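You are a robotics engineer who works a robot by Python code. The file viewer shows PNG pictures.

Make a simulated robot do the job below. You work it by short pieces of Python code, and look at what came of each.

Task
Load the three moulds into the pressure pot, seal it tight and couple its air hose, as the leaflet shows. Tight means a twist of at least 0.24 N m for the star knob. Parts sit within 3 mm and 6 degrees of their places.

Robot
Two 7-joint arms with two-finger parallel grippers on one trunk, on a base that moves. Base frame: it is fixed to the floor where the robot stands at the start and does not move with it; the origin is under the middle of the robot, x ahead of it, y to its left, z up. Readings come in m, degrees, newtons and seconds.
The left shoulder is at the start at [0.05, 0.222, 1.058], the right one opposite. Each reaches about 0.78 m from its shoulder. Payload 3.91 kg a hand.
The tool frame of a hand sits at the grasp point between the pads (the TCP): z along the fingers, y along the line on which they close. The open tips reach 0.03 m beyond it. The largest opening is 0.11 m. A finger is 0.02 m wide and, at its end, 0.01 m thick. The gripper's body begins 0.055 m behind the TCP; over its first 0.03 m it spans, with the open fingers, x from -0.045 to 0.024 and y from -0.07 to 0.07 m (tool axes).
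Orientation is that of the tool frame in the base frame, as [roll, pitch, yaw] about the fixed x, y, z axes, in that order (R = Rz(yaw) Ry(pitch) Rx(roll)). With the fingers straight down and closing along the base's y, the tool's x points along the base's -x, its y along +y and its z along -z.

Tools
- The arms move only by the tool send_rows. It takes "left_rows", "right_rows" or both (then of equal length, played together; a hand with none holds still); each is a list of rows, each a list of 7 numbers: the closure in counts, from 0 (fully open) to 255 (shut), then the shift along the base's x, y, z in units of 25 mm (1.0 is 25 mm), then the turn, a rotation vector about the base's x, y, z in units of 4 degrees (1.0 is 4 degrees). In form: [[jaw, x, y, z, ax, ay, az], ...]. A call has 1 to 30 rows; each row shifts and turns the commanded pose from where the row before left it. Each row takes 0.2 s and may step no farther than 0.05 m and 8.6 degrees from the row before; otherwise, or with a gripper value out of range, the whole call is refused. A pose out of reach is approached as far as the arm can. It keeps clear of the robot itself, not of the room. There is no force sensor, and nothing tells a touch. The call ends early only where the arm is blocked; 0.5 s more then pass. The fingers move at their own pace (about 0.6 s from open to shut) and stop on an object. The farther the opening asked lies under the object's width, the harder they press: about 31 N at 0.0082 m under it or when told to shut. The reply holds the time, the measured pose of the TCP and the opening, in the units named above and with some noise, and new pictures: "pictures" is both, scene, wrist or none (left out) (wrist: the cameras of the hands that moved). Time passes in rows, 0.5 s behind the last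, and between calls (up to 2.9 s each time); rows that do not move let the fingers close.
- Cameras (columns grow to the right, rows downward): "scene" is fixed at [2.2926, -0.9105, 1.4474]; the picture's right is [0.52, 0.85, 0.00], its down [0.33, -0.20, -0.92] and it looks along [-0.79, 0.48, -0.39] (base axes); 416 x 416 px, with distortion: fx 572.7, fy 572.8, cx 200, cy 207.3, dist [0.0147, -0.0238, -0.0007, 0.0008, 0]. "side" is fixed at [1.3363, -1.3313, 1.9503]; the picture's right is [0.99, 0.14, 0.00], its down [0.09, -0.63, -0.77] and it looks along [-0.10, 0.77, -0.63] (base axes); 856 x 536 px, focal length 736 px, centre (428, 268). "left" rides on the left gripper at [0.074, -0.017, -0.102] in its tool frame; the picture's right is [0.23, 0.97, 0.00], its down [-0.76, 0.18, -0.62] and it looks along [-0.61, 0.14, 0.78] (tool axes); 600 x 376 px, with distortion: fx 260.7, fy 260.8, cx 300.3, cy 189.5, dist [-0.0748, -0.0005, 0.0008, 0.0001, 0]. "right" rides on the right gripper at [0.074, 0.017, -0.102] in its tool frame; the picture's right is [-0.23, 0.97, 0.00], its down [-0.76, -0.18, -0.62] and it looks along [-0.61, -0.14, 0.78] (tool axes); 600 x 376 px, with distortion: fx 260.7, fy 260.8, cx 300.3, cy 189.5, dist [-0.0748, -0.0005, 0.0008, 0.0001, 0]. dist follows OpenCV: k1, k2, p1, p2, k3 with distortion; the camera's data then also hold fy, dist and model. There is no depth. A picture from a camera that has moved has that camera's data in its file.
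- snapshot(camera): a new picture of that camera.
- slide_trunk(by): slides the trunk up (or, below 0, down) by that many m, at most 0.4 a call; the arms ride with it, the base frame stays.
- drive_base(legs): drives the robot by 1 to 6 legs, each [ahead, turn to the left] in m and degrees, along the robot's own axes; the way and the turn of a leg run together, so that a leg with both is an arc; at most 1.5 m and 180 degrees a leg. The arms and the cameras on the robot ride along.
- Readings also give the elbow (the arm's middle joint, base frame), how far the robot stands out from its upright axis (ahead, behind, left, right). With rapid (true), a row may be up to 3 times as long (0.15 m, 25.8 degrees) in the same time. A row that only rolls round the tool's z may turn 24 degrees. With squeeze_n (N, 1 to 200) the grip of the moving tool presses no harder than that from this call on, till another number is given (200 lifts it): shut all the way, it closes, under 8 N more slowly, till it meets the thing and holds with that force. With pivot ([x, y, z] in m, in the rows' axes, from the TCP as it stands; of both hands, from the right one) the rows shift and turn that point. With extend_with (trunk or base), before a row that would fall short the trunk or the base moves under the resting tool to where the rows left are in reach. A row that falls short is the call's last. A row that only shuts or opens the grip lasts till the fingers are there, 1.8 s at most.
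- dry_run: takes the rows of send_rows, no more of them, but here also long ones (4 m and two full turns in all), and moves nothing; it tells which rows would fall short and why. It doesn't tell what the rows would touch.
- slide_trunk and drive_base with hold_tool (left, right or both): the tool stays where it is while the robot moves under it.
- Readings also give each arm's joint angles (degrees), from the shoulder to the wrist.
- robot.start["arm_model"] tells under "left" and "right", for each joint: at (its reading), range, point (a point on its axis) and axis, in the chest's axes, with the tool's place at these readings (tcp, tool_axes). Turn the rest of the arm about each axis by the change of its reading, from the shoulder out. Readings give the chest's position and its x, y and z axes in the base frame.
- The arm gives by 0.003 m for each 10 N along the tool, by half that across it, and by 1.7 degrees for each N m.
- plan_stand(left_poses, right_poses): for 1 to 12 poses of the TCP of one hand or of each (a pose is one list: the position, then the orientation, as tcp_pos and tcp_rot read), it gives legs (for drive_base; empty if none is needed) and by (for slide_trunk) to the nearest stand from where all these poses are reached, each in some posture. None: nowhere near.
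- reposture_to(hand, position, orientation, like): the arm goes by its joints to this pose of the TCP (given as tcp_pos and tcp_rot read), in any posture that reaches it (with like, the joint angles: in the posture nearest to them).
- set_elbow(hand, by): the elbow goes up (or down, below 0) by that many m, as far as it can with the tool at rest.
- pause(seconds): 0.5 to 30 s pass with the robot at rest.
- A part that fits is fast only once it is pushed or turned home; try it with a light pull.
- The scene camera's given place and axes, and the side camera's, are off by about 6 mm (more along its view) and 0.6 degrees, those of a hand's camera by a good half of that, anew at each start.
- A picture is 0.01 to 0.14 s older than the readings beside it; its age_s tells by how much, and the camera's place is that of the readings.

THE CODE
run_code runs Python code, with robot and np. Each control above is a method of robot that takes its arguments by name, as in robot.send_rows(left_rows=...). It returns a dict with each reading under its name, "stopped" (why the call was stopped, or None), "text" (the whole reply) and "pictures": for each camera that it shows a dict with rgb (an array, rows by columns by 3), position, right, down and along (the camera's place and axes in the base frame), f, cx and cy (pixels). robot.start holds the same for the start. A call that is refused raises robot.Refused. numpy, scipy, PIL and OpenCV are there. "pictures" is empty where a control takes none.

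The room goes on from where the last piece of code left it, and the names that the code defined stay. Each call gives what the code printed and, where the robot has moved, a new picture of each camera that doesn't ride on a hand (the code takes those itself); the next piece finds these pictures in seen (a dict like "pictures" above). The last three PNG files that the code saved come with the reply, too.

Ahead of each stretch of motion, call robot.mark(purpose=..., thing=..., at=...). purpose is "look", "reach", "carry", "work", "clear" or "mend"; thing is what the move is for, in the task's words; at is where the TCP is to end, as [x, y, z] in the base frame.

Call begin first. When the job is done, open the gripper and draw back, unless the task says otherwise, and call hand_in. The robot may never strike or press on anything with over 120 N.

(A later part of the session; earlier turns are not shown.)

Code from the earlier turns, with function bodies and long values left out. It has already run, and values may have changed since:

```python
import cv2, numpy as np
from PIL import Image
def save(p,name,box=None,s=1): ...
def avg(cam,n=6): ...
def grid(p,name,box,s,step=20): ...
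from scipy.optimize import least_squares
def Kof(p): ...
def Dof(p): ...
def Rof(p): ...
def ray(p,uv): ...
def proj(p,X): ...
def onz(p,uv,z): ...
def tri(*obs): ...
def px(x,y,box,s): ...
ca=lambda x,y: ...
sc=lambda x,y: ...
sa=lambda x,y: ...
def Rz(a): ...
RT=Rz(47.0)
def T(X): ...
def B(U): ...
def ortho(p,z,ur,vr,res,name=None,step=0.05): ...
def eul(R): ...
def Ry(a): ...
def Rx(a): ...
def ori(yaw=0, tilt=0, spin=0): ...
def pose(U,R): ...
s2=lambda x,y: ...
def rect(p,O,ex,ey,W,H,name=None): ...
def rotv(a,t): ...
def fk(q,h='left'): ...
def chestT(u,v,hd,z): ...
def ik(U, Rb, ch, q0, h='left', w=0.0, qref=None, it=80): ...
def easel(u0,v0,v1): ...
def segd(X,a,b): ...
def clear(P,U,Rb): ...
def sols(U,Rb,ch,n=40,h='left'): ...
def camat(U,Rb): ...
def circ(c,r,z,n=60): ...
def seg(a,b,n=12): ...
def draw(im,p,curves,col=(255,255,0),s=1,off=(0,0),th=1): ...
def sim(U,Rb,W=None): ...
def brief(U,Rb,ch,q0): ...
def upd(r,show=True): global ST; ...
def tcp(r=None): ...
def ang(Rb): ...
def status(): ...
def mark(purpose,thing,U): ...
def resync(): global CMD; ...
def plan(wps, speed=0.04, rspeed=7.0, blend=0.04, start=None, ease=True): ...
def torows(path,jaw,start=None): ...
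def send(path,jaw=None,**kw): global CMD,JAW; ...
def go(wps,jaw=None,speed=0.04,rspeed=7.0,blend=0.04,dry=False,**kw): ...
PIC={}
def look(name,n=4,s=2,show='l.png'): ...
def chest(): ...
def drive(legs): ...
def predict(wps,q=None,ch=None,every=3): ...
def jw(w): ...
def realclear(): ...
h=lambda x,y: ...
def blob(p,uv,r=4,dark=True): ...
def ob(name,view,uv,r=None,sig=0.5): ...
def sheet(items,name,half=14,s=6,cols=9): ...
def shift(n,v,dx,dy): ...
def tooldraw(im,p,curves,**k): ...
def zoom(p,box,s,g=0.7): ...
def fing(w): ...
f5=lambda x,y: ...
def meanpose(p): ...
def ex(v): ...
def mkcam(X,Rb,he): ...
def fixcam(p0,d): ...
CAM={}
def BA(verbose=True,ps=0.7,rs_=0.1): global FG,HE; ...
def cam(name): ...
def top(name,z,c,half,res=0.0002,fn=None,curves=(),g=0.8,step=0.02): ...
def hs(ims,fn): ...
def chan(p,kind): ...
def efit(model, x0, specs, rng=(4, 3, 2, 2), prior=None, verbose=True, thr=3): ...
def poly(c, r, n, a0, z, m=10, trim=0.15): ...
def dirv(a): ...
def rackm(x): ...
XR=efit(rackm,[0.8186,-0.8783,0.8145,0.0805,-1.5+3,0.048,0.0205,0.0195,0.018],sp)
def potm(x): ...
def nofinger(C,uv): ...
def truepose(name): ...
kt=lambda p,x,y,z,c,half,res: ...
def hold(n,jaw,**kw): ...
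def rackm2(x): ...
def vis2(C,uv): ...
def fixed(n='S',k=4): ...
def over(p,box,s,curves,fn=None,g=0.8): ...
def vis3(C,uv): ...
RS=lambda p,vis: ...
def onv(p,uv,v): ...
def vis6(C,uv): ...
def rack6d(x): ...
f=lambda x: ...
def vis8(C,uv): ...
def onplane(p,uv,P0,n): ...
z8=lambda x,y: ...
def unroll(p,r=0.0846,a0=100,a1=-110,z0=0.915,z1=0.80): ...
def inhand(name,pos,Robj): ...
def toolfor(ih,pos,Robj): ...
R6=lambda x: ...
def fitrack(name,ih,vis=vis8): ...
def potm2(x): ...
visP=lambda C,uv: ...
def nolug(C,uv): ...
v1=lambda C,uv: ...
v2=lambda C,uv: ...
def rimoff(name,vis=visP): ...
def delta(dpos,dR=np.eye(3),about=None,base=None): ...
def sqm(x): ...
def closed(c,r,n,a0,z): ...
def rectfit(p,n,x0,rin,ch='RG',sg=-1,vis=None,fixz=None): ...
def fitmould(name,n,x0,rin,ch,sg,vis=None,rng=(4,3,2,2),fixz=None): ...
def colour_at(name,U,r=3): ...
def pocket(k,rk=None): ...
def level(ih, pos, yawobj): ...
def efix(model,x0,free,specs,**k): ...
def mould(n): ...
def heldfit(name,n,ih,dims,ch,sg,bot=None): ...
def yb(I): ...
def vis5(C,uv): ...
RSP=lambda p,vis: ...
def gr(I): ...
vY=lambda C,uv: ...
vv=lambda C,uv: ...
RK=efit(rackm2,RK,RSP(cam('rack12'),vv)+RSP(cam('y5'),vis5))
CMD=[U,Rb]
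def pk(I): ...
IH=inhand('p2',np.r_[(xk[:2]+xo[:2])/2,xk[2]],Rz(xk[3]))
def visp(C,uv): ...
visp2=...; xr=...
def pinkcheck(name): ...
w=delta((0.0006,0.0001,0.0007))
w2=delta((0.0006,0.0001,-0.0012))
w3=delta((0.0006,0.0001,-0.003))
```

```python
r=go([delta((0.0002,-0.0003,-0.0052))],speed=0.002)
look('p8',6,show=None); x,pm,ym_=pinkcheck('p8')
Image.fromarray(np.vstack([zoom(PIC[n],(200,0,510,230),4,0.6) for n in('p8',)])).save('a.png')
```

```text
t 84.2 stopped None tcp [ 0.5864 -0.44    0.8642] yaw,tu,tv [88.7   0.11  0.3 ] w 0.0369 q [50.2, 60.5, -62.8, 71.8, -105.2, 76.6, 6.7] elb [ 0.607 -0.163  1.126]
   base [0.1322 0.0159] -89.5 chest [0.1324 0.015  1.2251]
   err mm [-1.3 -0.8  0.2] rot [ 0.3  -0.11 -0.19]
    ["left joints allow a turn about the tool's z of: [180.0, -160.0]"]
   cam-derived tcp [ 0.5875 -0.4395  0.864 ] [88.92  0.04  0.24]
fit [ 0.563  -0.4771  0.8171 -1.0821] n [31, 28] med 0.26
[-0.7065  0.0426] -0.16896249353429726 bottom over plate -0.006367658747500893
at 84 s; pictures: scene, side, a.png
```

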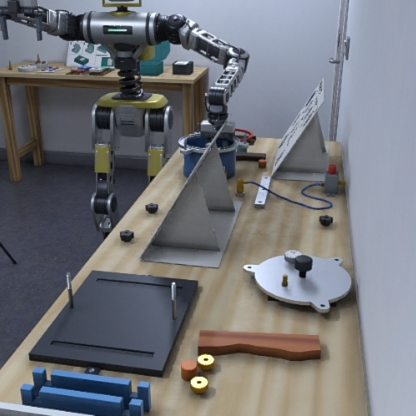

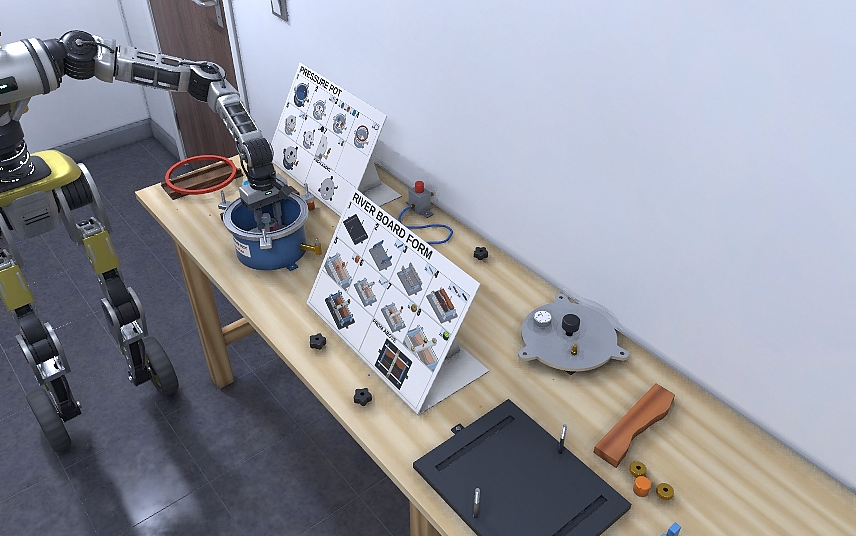

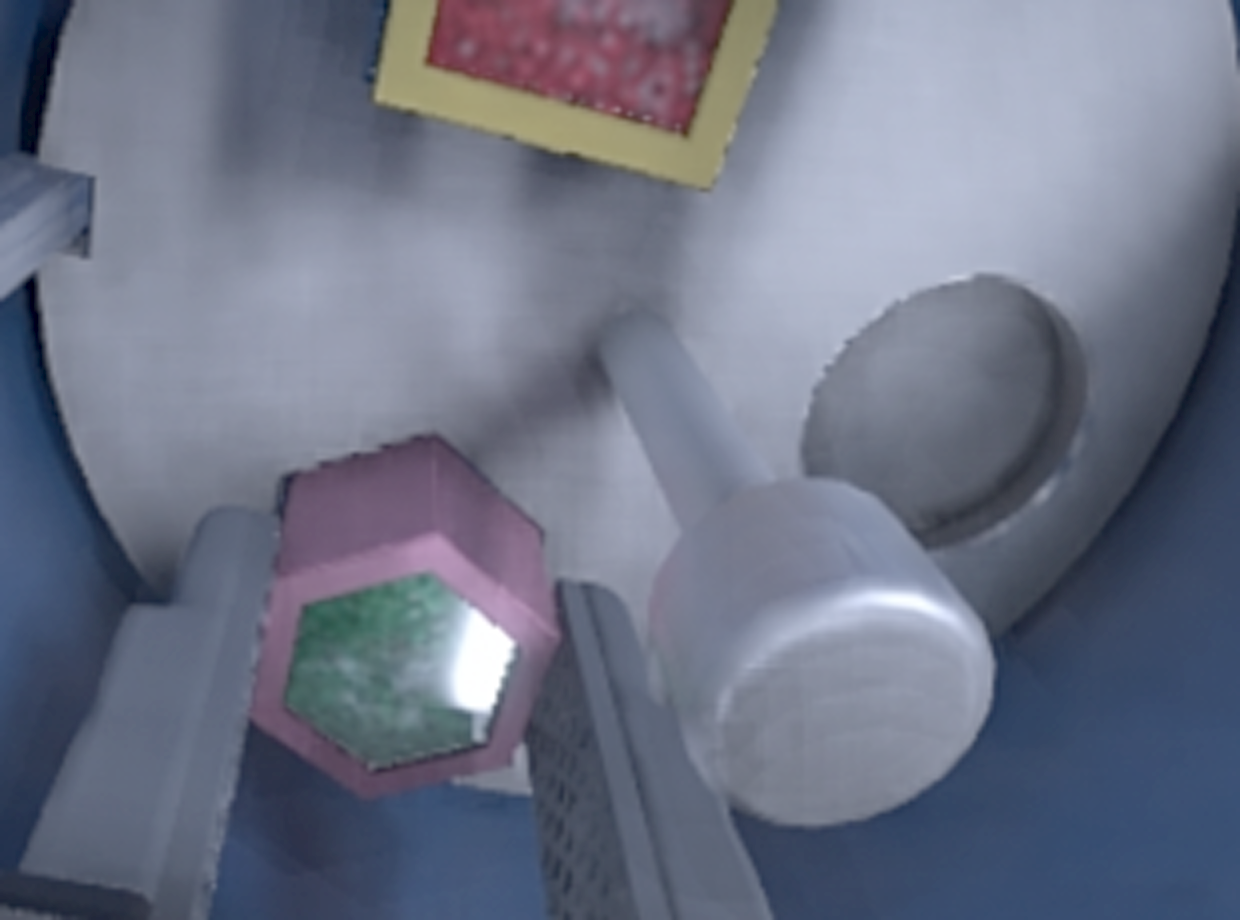

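```python
mark('clear','pink hexagonal mould',CMD[0]+[0,0,0.11])
hold(1,jw(0.044)); look('p9',4,show=None)
def bl(I): return I[...,2]-I[...,1]
XT=efix(mould(0),[0.644,-0.2235,0.8375,0,0.015,0.02,0.036],(0,1,2,4),[(p,'i0',bl,-1) for p in(cam('pot1'),cam('pot2'),cam('rack6'),cam('rack12'),fixed('S'))],rng=(3,2,2))
yaw=165; G=np.r_[XT[:2]-0.002*dirv(yaw),0.8545]
mark('reach','teal round mould',G)
path=plan([(CMD[0]+[0,0,0.125],CMD[1]),((G[0],G[1],0.99),ori(yaw)),(G+[0,0,0.05],ori(yaw))],speed=0.04,rspeed=8.2,blend=0.04)
jaws=[jw(0.044) if (u[1]<-0.43 and u[2]<0.96) else jw(0.062) for u,R_ in path]
print(robot.dry_run(left_rows=torows(path,jaws))['text'])
r=send(path,jaws); look('t0',4)
xt=efix(mould(0),XT,(0,1),[(cam('t0'),'i0',bl,-1)]); print(truepose('t0')[0])
```

```text
t 84.8 stopped None tcp [ 0.5863 -0.44    0.8642] yaw,tu,tv [88.7   0.11  0.3 ] w 0.0436 q [50.2, 60.5, -62.8, 71.8, -105.2, 76.6, 6.7] elb [ 0.607 -0.163  1.126]
   base [0.1322 0.0159] -89.5 chest [0.1323 0.0151 1.2251]
   err mm [-1.4 -0.9  0.2] rot [ 0.3  -0.11 -0.19]
    ["left joints allow a turn about the tool's z of: [180.0, -160.0]"]
   cam-derived tcp [ 0.5873 -0.4396  0.864 ] [88.91  0.05  0.23]
fit [ 0.6435 -0.224   0.8376  0.0145] n [59, 61, 61, 60, 32] med 0.25
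every row is in reach
t 88.6 stopped None tcp [ 0.6448 -0.2239  0.9051] yaw,tu,tv [164.8   -0.19   0.05] w 0.0617 q [45.5, 104.9, -81.6, 109.6, -91.1, 53.6, 80.1] elb [0.648 0.008 1.267]
   base [0.1322 0.0159] -89.5 chest [0.1334 0.0144 1.2249]
   err mm [-0.6  0.7  0.6] rot [ 0.05  0.19 -0.2 ]
    ["left joints allow a turn about the tool's z of: [250.0, -90.0]"]
   cam-derived tcp [ 0.6436 -0.2246  0.9055] [164.98  -0.19  -0.07]
fit [ 0.6436 -0.2232] n [61] med 0.36
[ 0.6442 -0.2242  0.9053]
at 89 s; pictures: scene, side, l.png
```

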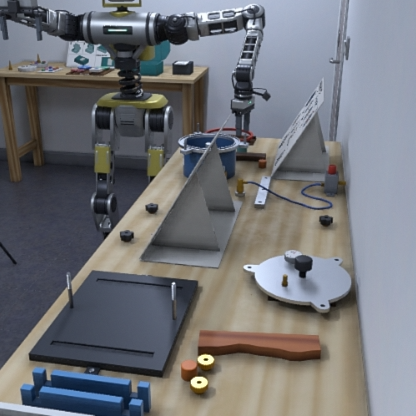

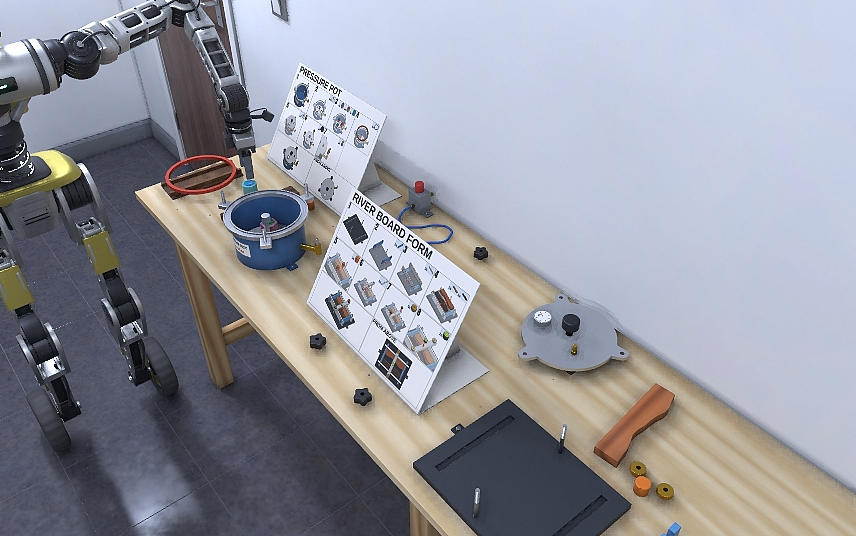

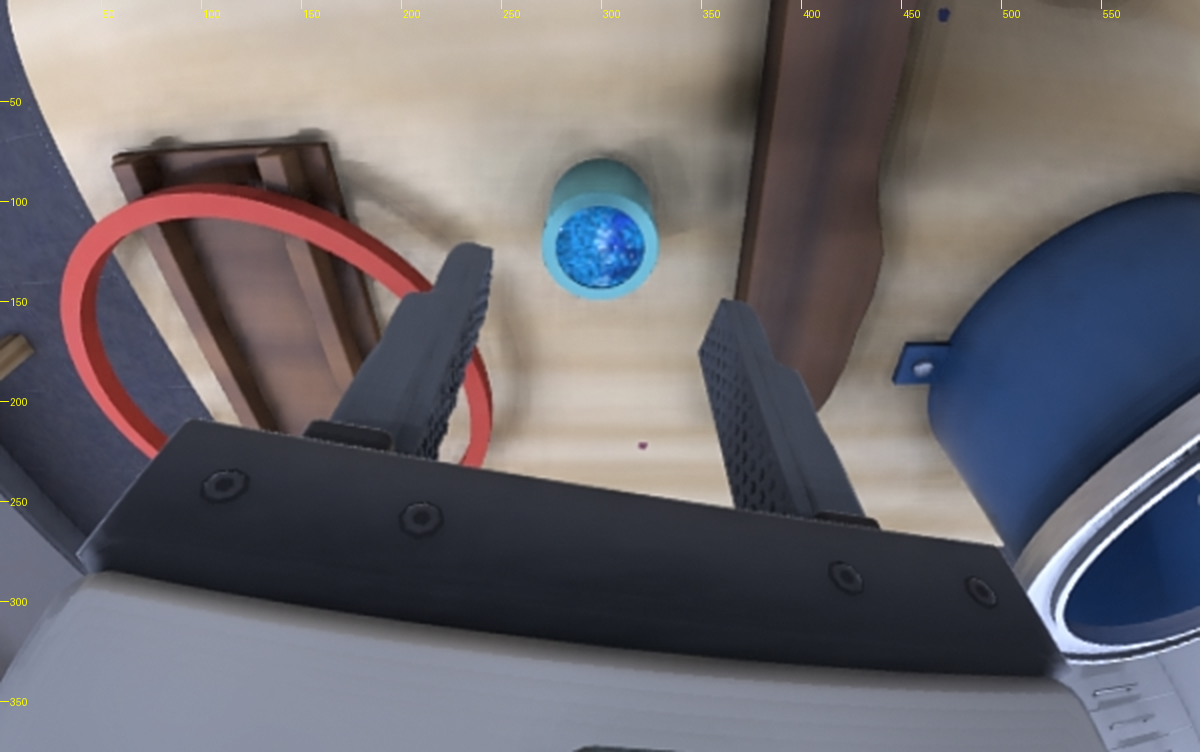

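```python
U,Rb=truepose('t0'); G=CMD[0]+np.r_[xt[:2]-0.002*dirv(165)-U[:2],0.8545-U[2]]
r=go([(G,ori(165))],jaw=jw(0.055),speed=0.022)
look('t1',2,show=None); c=colour_at('t1',XT[:3]); print(c)
ok=False
if c[2]>1.5*c[0]:
    mark('carry','teal round mould',(0.517,-0.475,0.865))
    r=hold(1,255); ok=0.036<r['left_grip_width']<0.042
if ok:
    look('t2',5,show=None); p=cam('t2')
    def tl(I): return I[...,1]+I[...,2]-2*I[...,0]
    xt=efix(mould(0),XT,(0,1,4),[(p,'i0',bl,-1)],rng=(3,2,2))
    xo=efix(mould(0),xt,(0,1,5),[(p,'b0',tl,-1,lambda C,uv:uv[:,1]<122),(p,'o0',tl,-1,lambda C,uv:uv[:,1]>180)],rng=(3,2,2)); print((xo-xt)*1000)
    over(p,(250,95,350,205),7,[mould(0)(xo)['b0'],mould(0)(xo)['o0'],mould(0)(xt)['i0']],'a.png')
    IH=inhand('t2',np.r_[xo[:2],xt[2]],Rz(165)); print(IH[0]*1000)
    P=pocket('rd'); tg=level(IH,(*P,RK[2]+0.036+0.005),210); print(tg[0],ang(tg[1]))
    r=go([((G[0]-0.004,G[1]-0.004,0.99),ori(170)),((0.57,-0.37,1.03),ori(192)),((tg[0][0],tg[0][1],1.0),tg[1]),(tg[0]+[0,0,0.04],tg[1]),tg],blend=0.04,speed=0.035)
    if r: look('t3',6)
```

```text
t 89.8 stopped None tcp [ 0.6458 -0.2224  0.8538] yaw,tu,tv [164.8   -0.19   0.05] w 0.0547 q [41.9, 98.6, -85.7, 104.1, -94.4, 46.3, 81.8] elb [ 0.654 -0.015  1.245]
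   base [0.1322 0.0159] -89.5 chest [0.1333 0.0145 1.2249]
   err mm [-0.9  1.6  0.1] rot [ 0.05  0.19 -0.2 ]
    ["left joints allow a turn about the tool's z of: [250.0, -90.0]"]
   cam-derived tcp [ 0.6463 -0.2243  0.8536] [164.95  -0.22  -0.07]
[ 63.1633 121.2857 186.8367]
t 90.8 stopped None tcp [ 0.6456 -0.2225  0.8536] yaw,tu,tv [164.8   -0.19   0.05] w 0.0384 q [41.8, 98.5, -85.7, 104.1, -94.5, 46.3, 81.8] elb [ 0.654 -0.015  1.245]
   base [0.1322 0.0159] -89.5 chest [0.1333 0.0145 1.2249]
   err mm [-1.1  1.5 -0.1] rot [ 0.05  0.19 -0.2 ]
    ["left joints allow a turn about the tool's z of: [250.0, -90.0]"]
   cam-derived tcp [ 0.6461 -0.2244  0.8534] [164.93  -0.2   -0.07]
fit [ 0.6446 -0.2232  0.0147] n [61] med 0.27
fit [ 0.6443 -0.2232  0.02  ] n [22, 22] med 0.06
[-0.2375  0.0359  0.      0.      0.      0.021   0.    ]
[-1.4509  0.1076 15.9158]
[ 0.5168 -0.475   0.8743] (np.float64(-150.13347518769638), np.float64(-0.0), np.float64(-0.0))
t 94.8 stopped None tcp [ 0.516  -0.4749  0.8727] yaw,tu,tv [-150.4    -0.15    0.26] w 0.0384 q [53.3, 51.3, -61.3, 72.4, -110.5, 82.3, 136.0] elb [ 0.578 -0.194  1.109]
   base [0.1322 0.0159] -89.5 chest [0.1308 0.0143 1.2222]
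   err mm [-0.8  0.  -1.6] rot [ 0.26  0.15 -0.27]
    ["left joints allow a turn about the tool's z of: [310.0, -40.0]"]
   cam-derived tcp [ 0.5156 -0.4751  0.8733] [-150.22   -0.07    0.02]
at 95 s; pictures: scene, side, a.png, l.png
```

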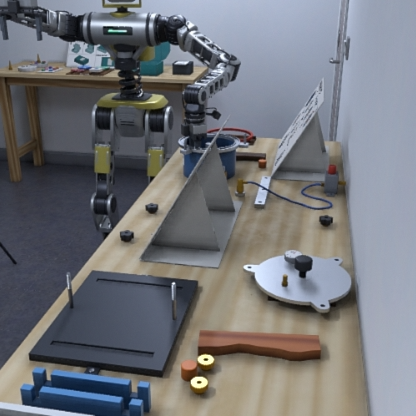

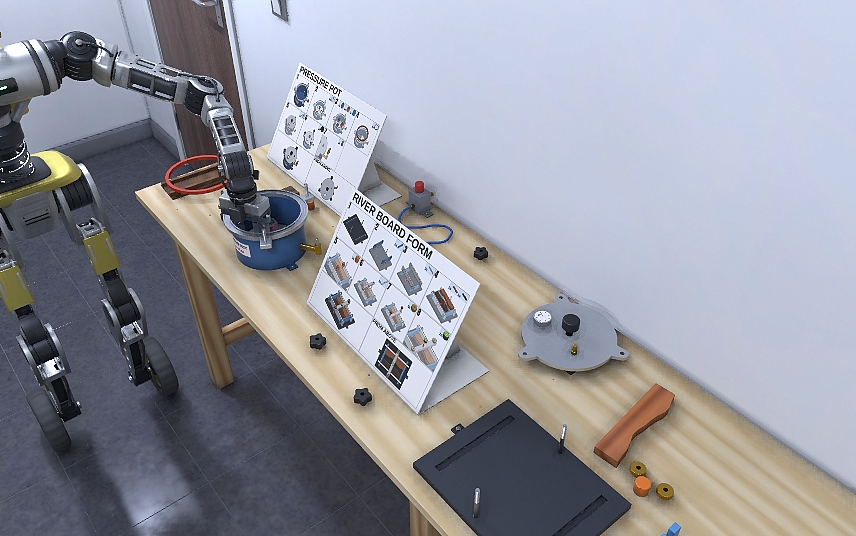

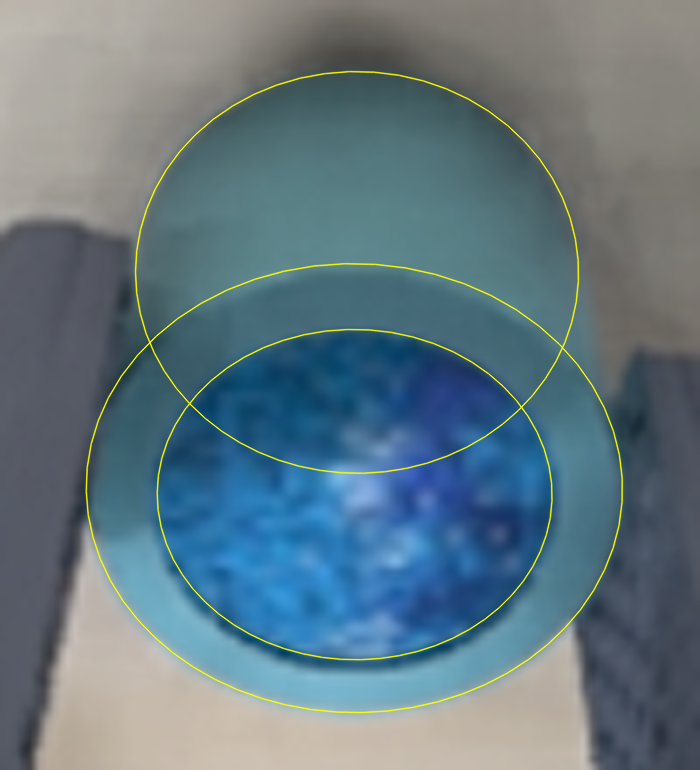

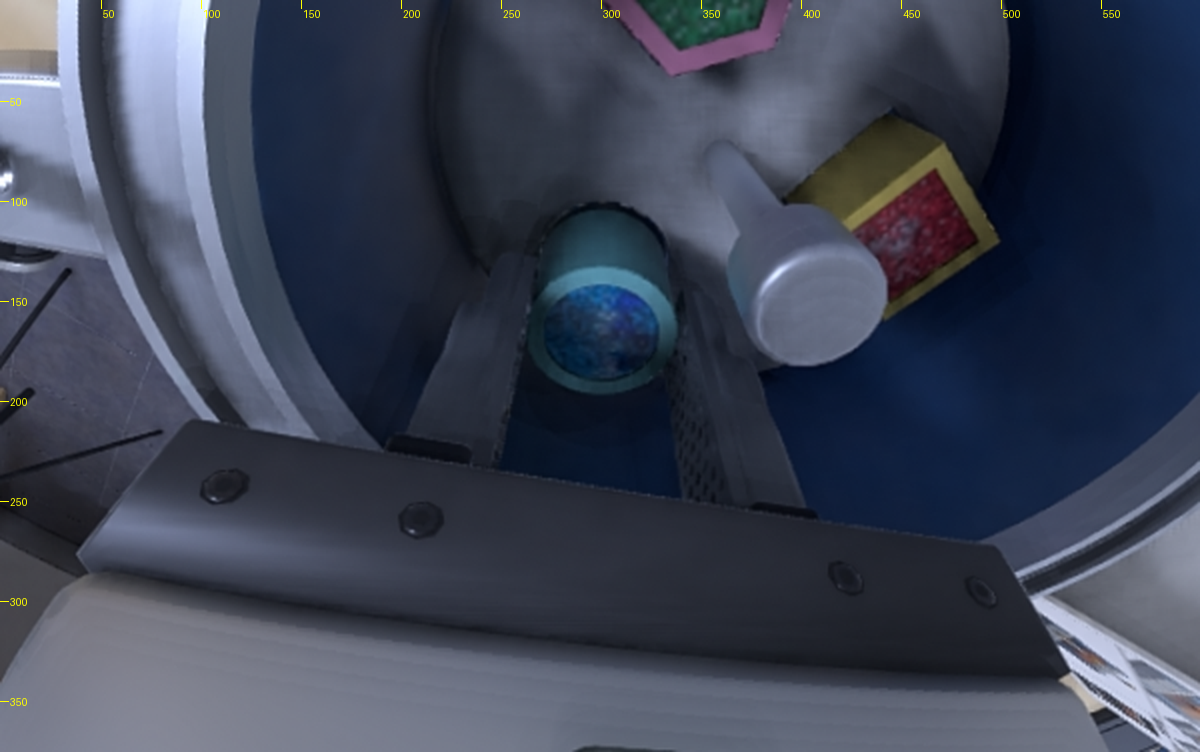

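```python
def tealcheck(name,fn='a.png'):
    p=cam(name); U,Rb=truepose(name); pm=U+RT.T@Rb@IH[0]
    vo=lambda C,uv:(uv[:,1]<100)
    x=efix(rackm2,[RK[0],RK[1],0.8177,-1.1],(0,1),[(p,'r','gray',1,lambda C,uv:uv[:,1]<124)],rng=(2,2,2),thr=1.5)
    print('mould-pocket',(pm[:2]-pocket('rd',x))*1000,'bottom over plate',pm[2]-0.036-x[2])
    hs([over(p,(200,0,510,230),3,list(rackm2(x).values()),g=0.45),over(p,(255,90,350,159),10,[circ(pocket('rd',x),XR[6],x[2]),circ(pm,0.02,pm[2]-0.036)],g=0.45)],fn)
    return x,pm
x,pm=tealcheck('t3')
```

```text
fit [ 0.5635 -0.4768] n [17] med 0.23
mould-pocket [-1.0527  0.1111] bottom over plate 0.0034084383150134734
at 95 s; pictures: a.png
```

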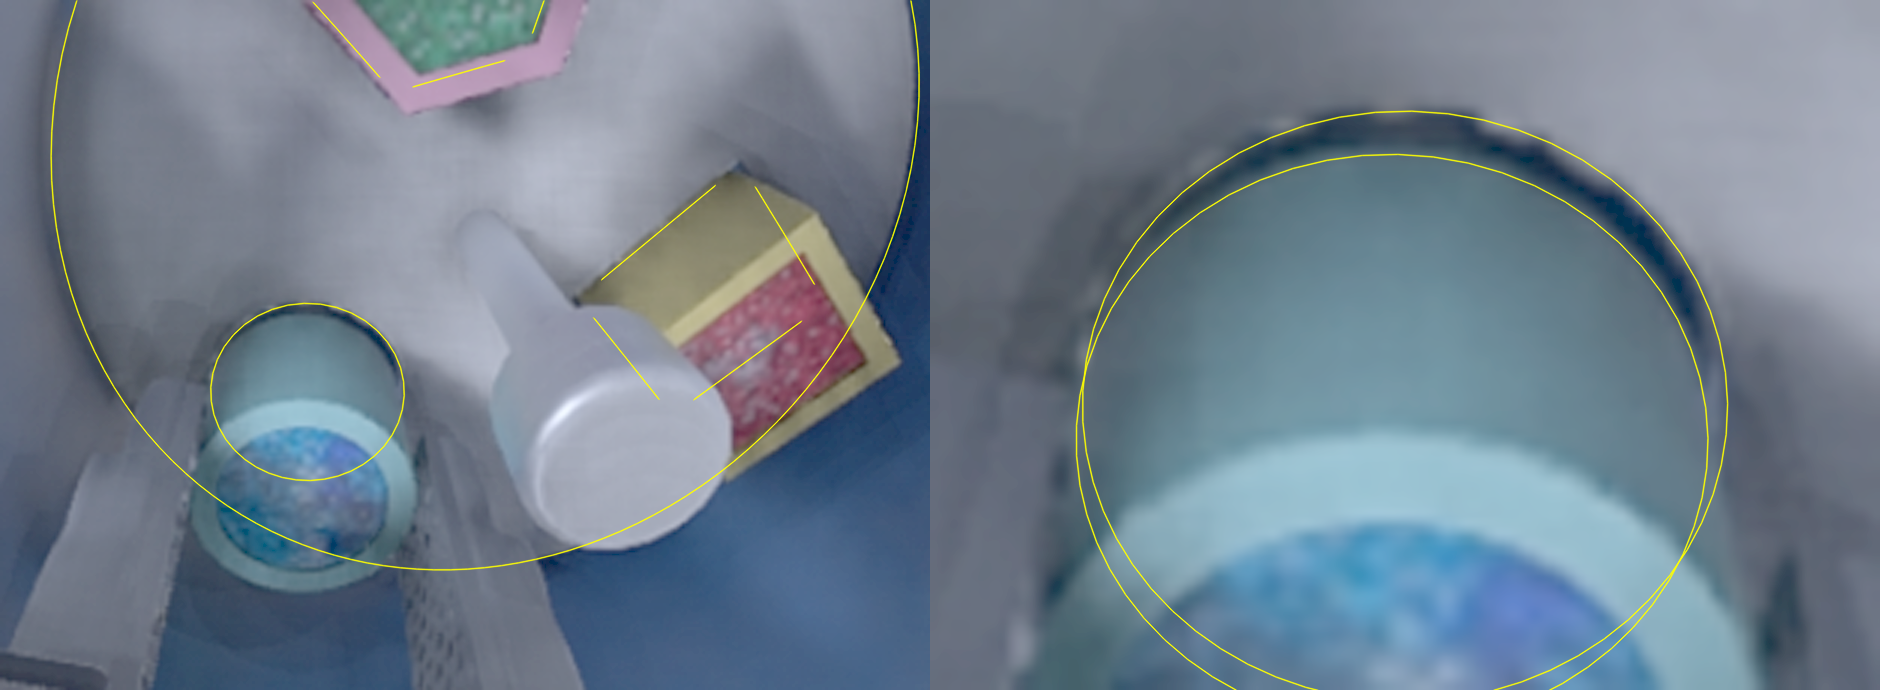

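```python
r=send([delta((0.001,-0.0001,-0.001)),delta((0.001,-0.0001,-0.003)),delta((0.001,-0.0001,-0.0058))])
look('t4',6,show=None); x,pm=tealcheck('t4')
if pm[2]-0.036-x[2]<-0.0016:
    r=go([delta((0,0,-0.0042))],speed=0.0022); look('t5',6,show=None); x,pm=tealcheck('t5')
```

```text
t 95.7 stopped None tcp [ 0.5162 -0.4735  0.8698] yaw,tu,tv [-150.4    -0.1     0.17] w 0.0384 q [52.9, 51.2, -61.4, 71.8, -110.6, 81.7, 135.5] elb [ 0.577 -0.194  1.11 ]
   base [0.1322 0.0159] -89.5 chest [0.1307 0.0144 1.2223]
   err mm [-1.7  1.6  1.3] rot [ 0.17  0.1  -0.27]
    ["left joints allow a turn about the tool's z of: [310.0, -40.0]"]
   cam-derived tcp [ 0.5185 -0.4745  0.8683] [-150.14   -0.04    0.1 ]
fit [ 0.5638 -0.4758] n [16] med 0.22
mould-pocket [0.0796 0.0927] bottom over plate -0.000542393224554405
at 96 s; pictures: scene, side, a.png
```

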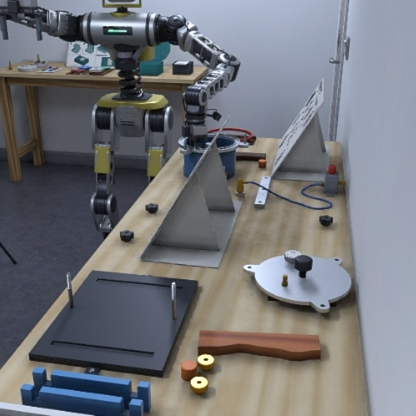

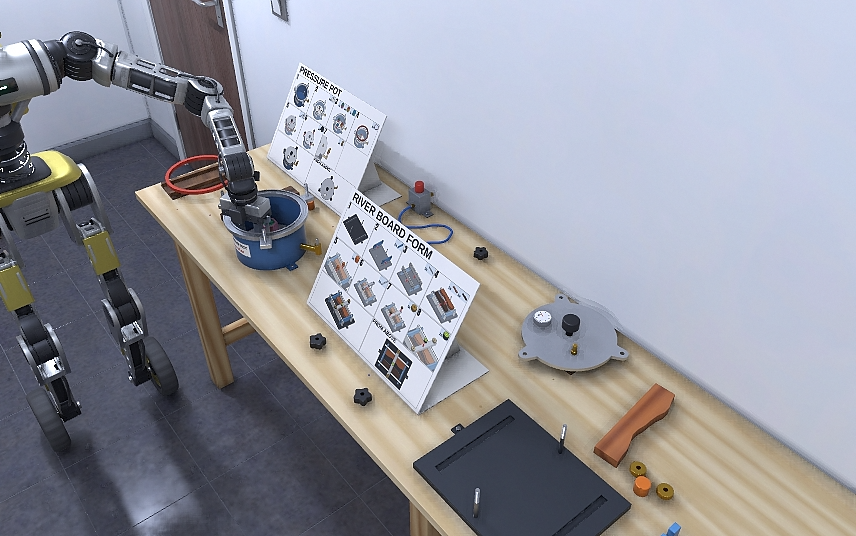

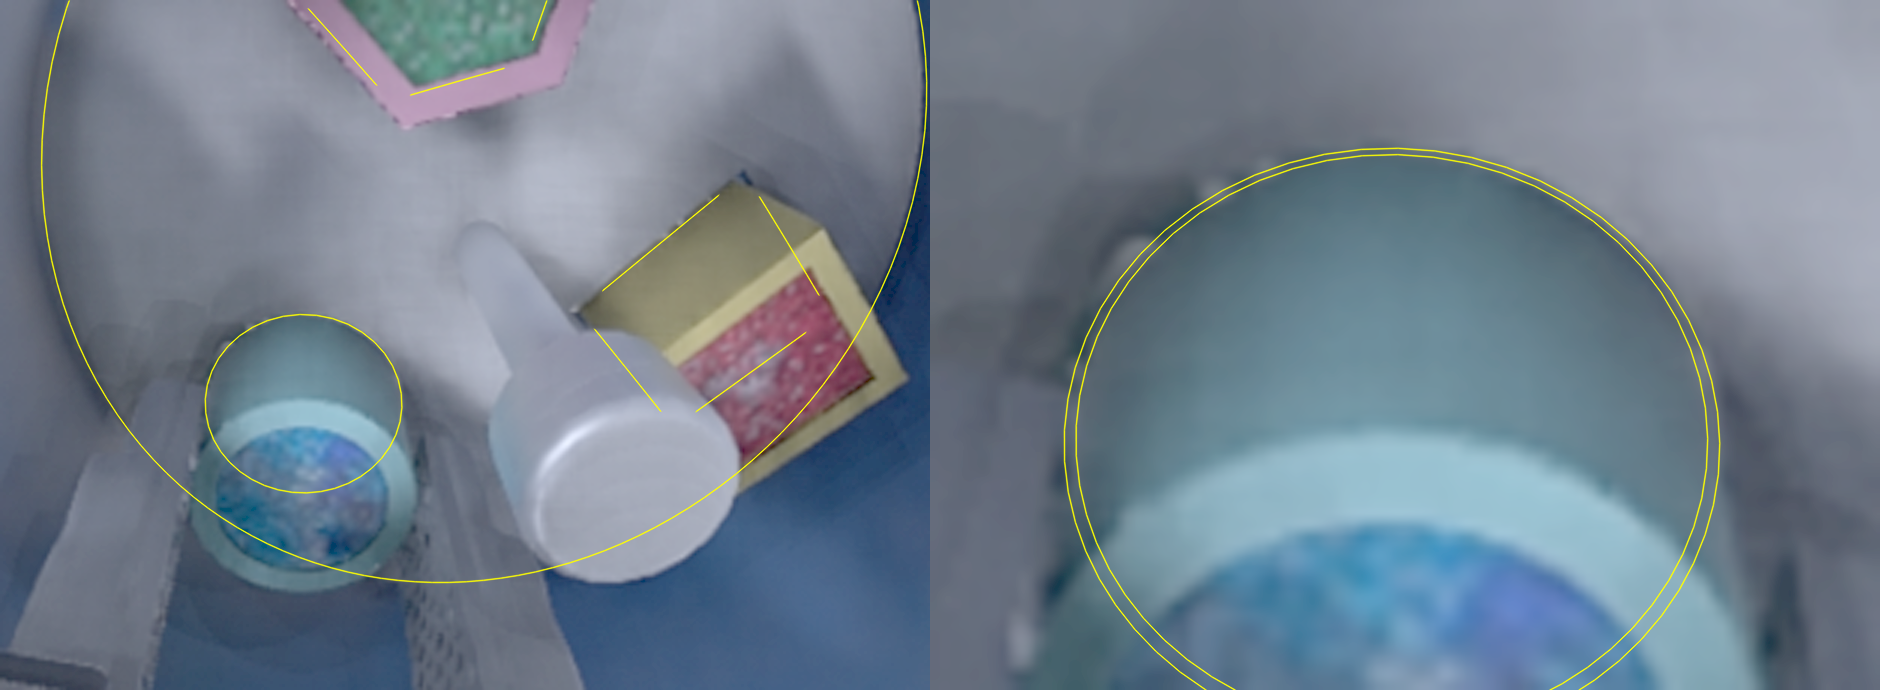

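```python
def track(a,b,feats,win=15):
    ga=cv2.cvtColor(PIC[a]['rgb'],cv2.COLOR_RGB2GRAY); gb=cv2.cvtColor(PIC[b]['rgb'],cv2.COLOR_RGB2GRAY)
    ga=cv2.resize(ga,None,fx=3,fy=3,interpolation=cv2.INTER_CUBIC); gb=cv2.resize(gb,None,fx=3,fy=3,interpolation=cv2.INTER_CUBIC)
    pa,pb=cam(a),cam(b); X=np.array([onz(pa,uv,z) for uv,z in feats]); u0=np.array([uv for uv,z in feats],np.float32); g=proj(pb,X).astype(np.float32)
    u1,st,er=cv2.calcOpticalFlowPyrLK(ga,gb,(u0+0.5)*3-0.5,(g+0.5)*3-0.5,winSize=(win*3,win*3),maxLevel=1,flags=cv2.OPTFLOW_USE_INITIAL_FLOW,criteria=(3,50,0.001)); u1=(u1+0.5)/3-0.5
    def f(x):
        q=dict(pb); q['position']=pb['position']+B(x[:3]/1000); R_=Rof(pb)@ex(x[3:]).T; q.update(right=R_[0],down=R_[1],along=R_[2]); return np.r_[((proj(q,X)-u1)/0.15).ravel(),x[3:]/0.12]
    s=least_squares(f,np.zeros(6),loss='soft_l1'); q=dict(pb); q['position']=pb['position']+B(s.x[:3]/1000); R_=Rof(pb)@ex(s.x[3:]).T; q.update(right=R_[0],down=R_[1],along=R_[2])
    print('corr',s.x.round(2),'res',np.abs(s.fun[:-3]*0.15).round(1)); return q
F=[(h(675,75),0.847),(h(775,47),0.847),(h(998,241),0.847),(h(944,143),0.847),(h(935,170),0.847),(h(893,110),0.8177),(h(722,148),0.8177),(h(680,48),0.847),(h(978,238),0.847)]
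CAM['t4']=track('t3','t4',F); U4,R4=truepose('t4'); pm=U4+RT.T@R4@IH[0]; x3r=np.array([0.5635,-0.4768,0.8177,-1.1])
print((U4-truepose('t3')[0])*1000,(pm[:2]-pocket('rd',x3r))*1000,pm[2]-0.036-0.8177)
```

```text
corr [-0.58 -0.42 -1.12 -0.   -0.4  -0.01] res [0.5 0.2 0.5 0.3 0.3 0.2 0.  0.  0.1 0.2 0.6 0.6 0.1 0.  0.1 0.  0.1 0.1]
[ 1.3476  0.0943 -5.0704] [0.3592 0.1038] -0.0016641748125417744
at 96 s; pictures: none, as the robot has not moved
```

```python
r=send([delta((-0.0003,-0.0001,-0.001)),delta((-0.0003,-0.0001,-0.0028)),delta((-0.0003,-0.0001,-0.0044))])
look('t5',6,show=None); CAM['t5']=track('t3','t5',F); U5,R5=truepose('t5'); pm=U5+RT.T@R5@IH[0]
print((U5-truepose('t3')[0])*1000,(pm[:2]-pocket('rd',x3r))*1000,pm[2]-0.036-0.8177)
Image.fromarray(np.hstack([zoom(PIC[n],(255,90,350,200),6,0.45) for n in('t4','t5')])).save('a.png')
```

```text
t 96.6 stopped None tcp [ 0.5182 -0.474   0.8644] yaw,tu,tv [-150.4    -0.24    0.21] w 0.0384 q [52.6, 50.9, -61.5, 71.1, -110.7, 81.0, 135.2] elb [ 0.576 -0.195  1.109]
   base [0.1322 0.0159] -89.5 chest [0.1307 0.0144 1.2222]
   err mm [0.7 1.1 0.3] rot [ 0.21  0.24 -0.27]
    ["left joints allow a turn about the tool's z of: [310.0, -40.0]"]
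   cam-derived tcp [ 0.5175 -0.4759  0.8631] [-150.24   -0.13   -0.01]
corr [-1.28  0.33 -1.11 -0.05 -0.47  0.09] res [3.1 0.5 0.6 0.2 0.  0.1 0.  0.1 0.2 0.1 1.  0.  0.1 0.3 0.9 0.  0.2 0. ]
[  1.2821  -0.3406 -10.307 ] [ 0.2672 -0.3645] -0.006897014124665701
at 97 s; pictures: scene, side, a.png
```

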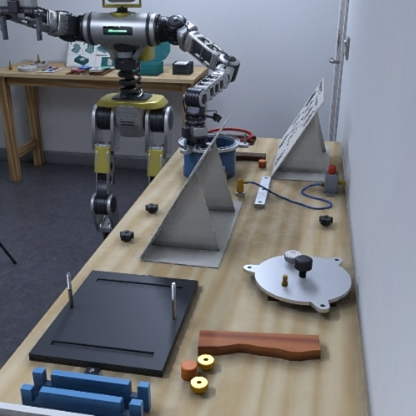

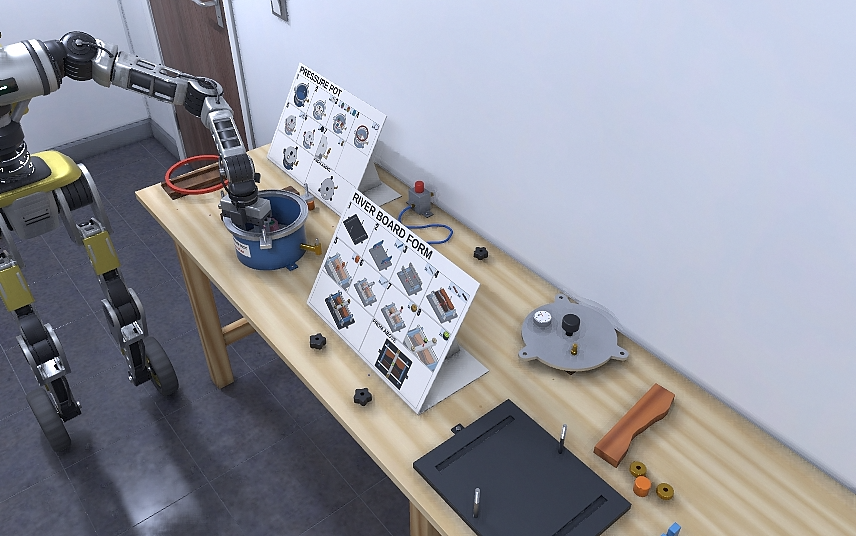

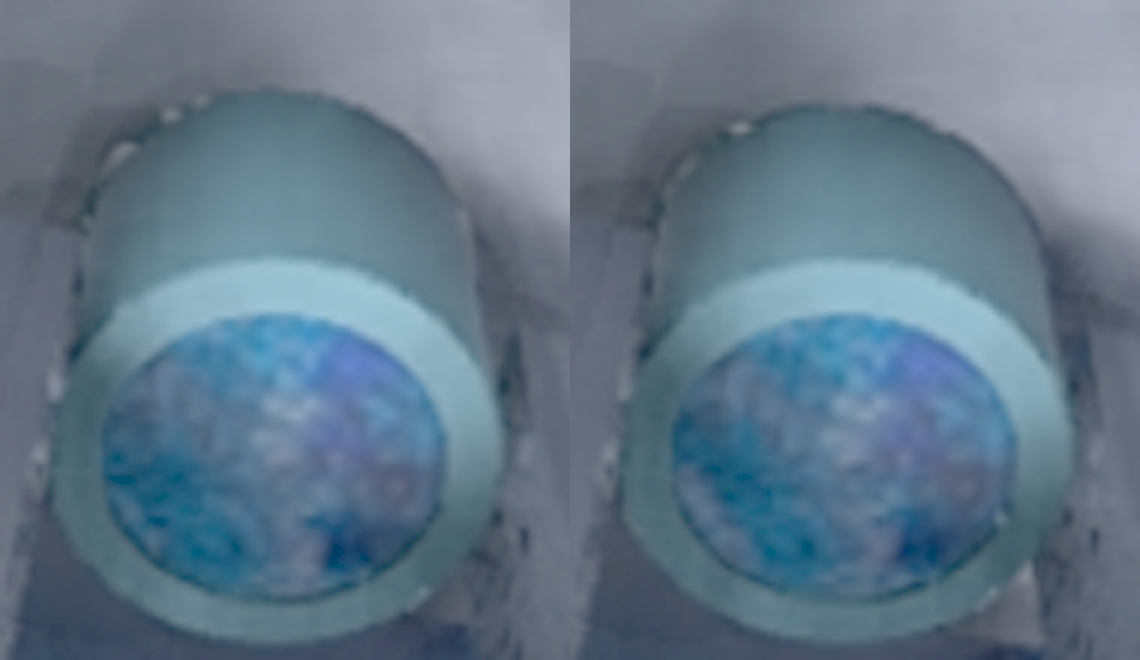

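```python
mark('clear','teal round mould',CMD[0]+[0,0,0.12])
hold(1,jw(0.045))
r=go([(CMD[0]+[0,0,0.085],CMD[1]),(CMD[0]+[0.012,0.01,0.13],ori(200))],speed=0.035,blend=0.02)
look('t6',6)
def red(I): return I[...,0]-(I[...,1]+I[...,2])/2
hs([top(n,0.836,(0.565,-0.075),0.125,0.0005) for n in('pot2','t0','start')],'a.png')
Image.fromarray(np.hstack([zoom(cam('t0'),(20,50,260,240),4),zoom(cam('S'),(155,140,250,235),8)[:760]])).save('b.png')
```

```text
t 97.2 stopped None tcp [ 0.5185 -0.4739  0.8642] yaw,tu,tv [-150.4    -0.15    0.26] w 0.0452 q [52.6, 50.9, -61.5, 71.1, -110.7, 81.0, 135.2] elb [ 0.576 -0.195  1.109]
   base [0.1322 0.0159] -89.5 chest [0.1308 0.0144 1.2222]
   err mm [1.  1.3 0.1] rot [ 0.26  0.15 -0.27]
    ["left joints allow a turn about the tool's z of: [310.0, -40.0]"]
t 98.9 stopped None tcp [ 0.5273 -0.464   0.9943] yaw,tu,tv [-160.3    -0.09   -0.03] w 0.0452 q [62.8, 58.7, -57.2, 82.8, -104.8, 97.1, 128.4] elb [ 0.603 -0.186  1.155]
   base [0.1322 0.0159] -89.5 chest [0.1308 0.0144 1.2222]
   err mm [-2.2  1.1  0.2] rot [-0.03  0.09 -0.3 ]
    ["left joints allow a turn about the tool's z of: [300.0, -40.0]"]
   cam-derived tcp [ 0.5296 -0.4636  0.9946] [-160.08    0.01   -0.18]
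at 99 s; pictures: scene, side, l.png, a.png, b.png
```

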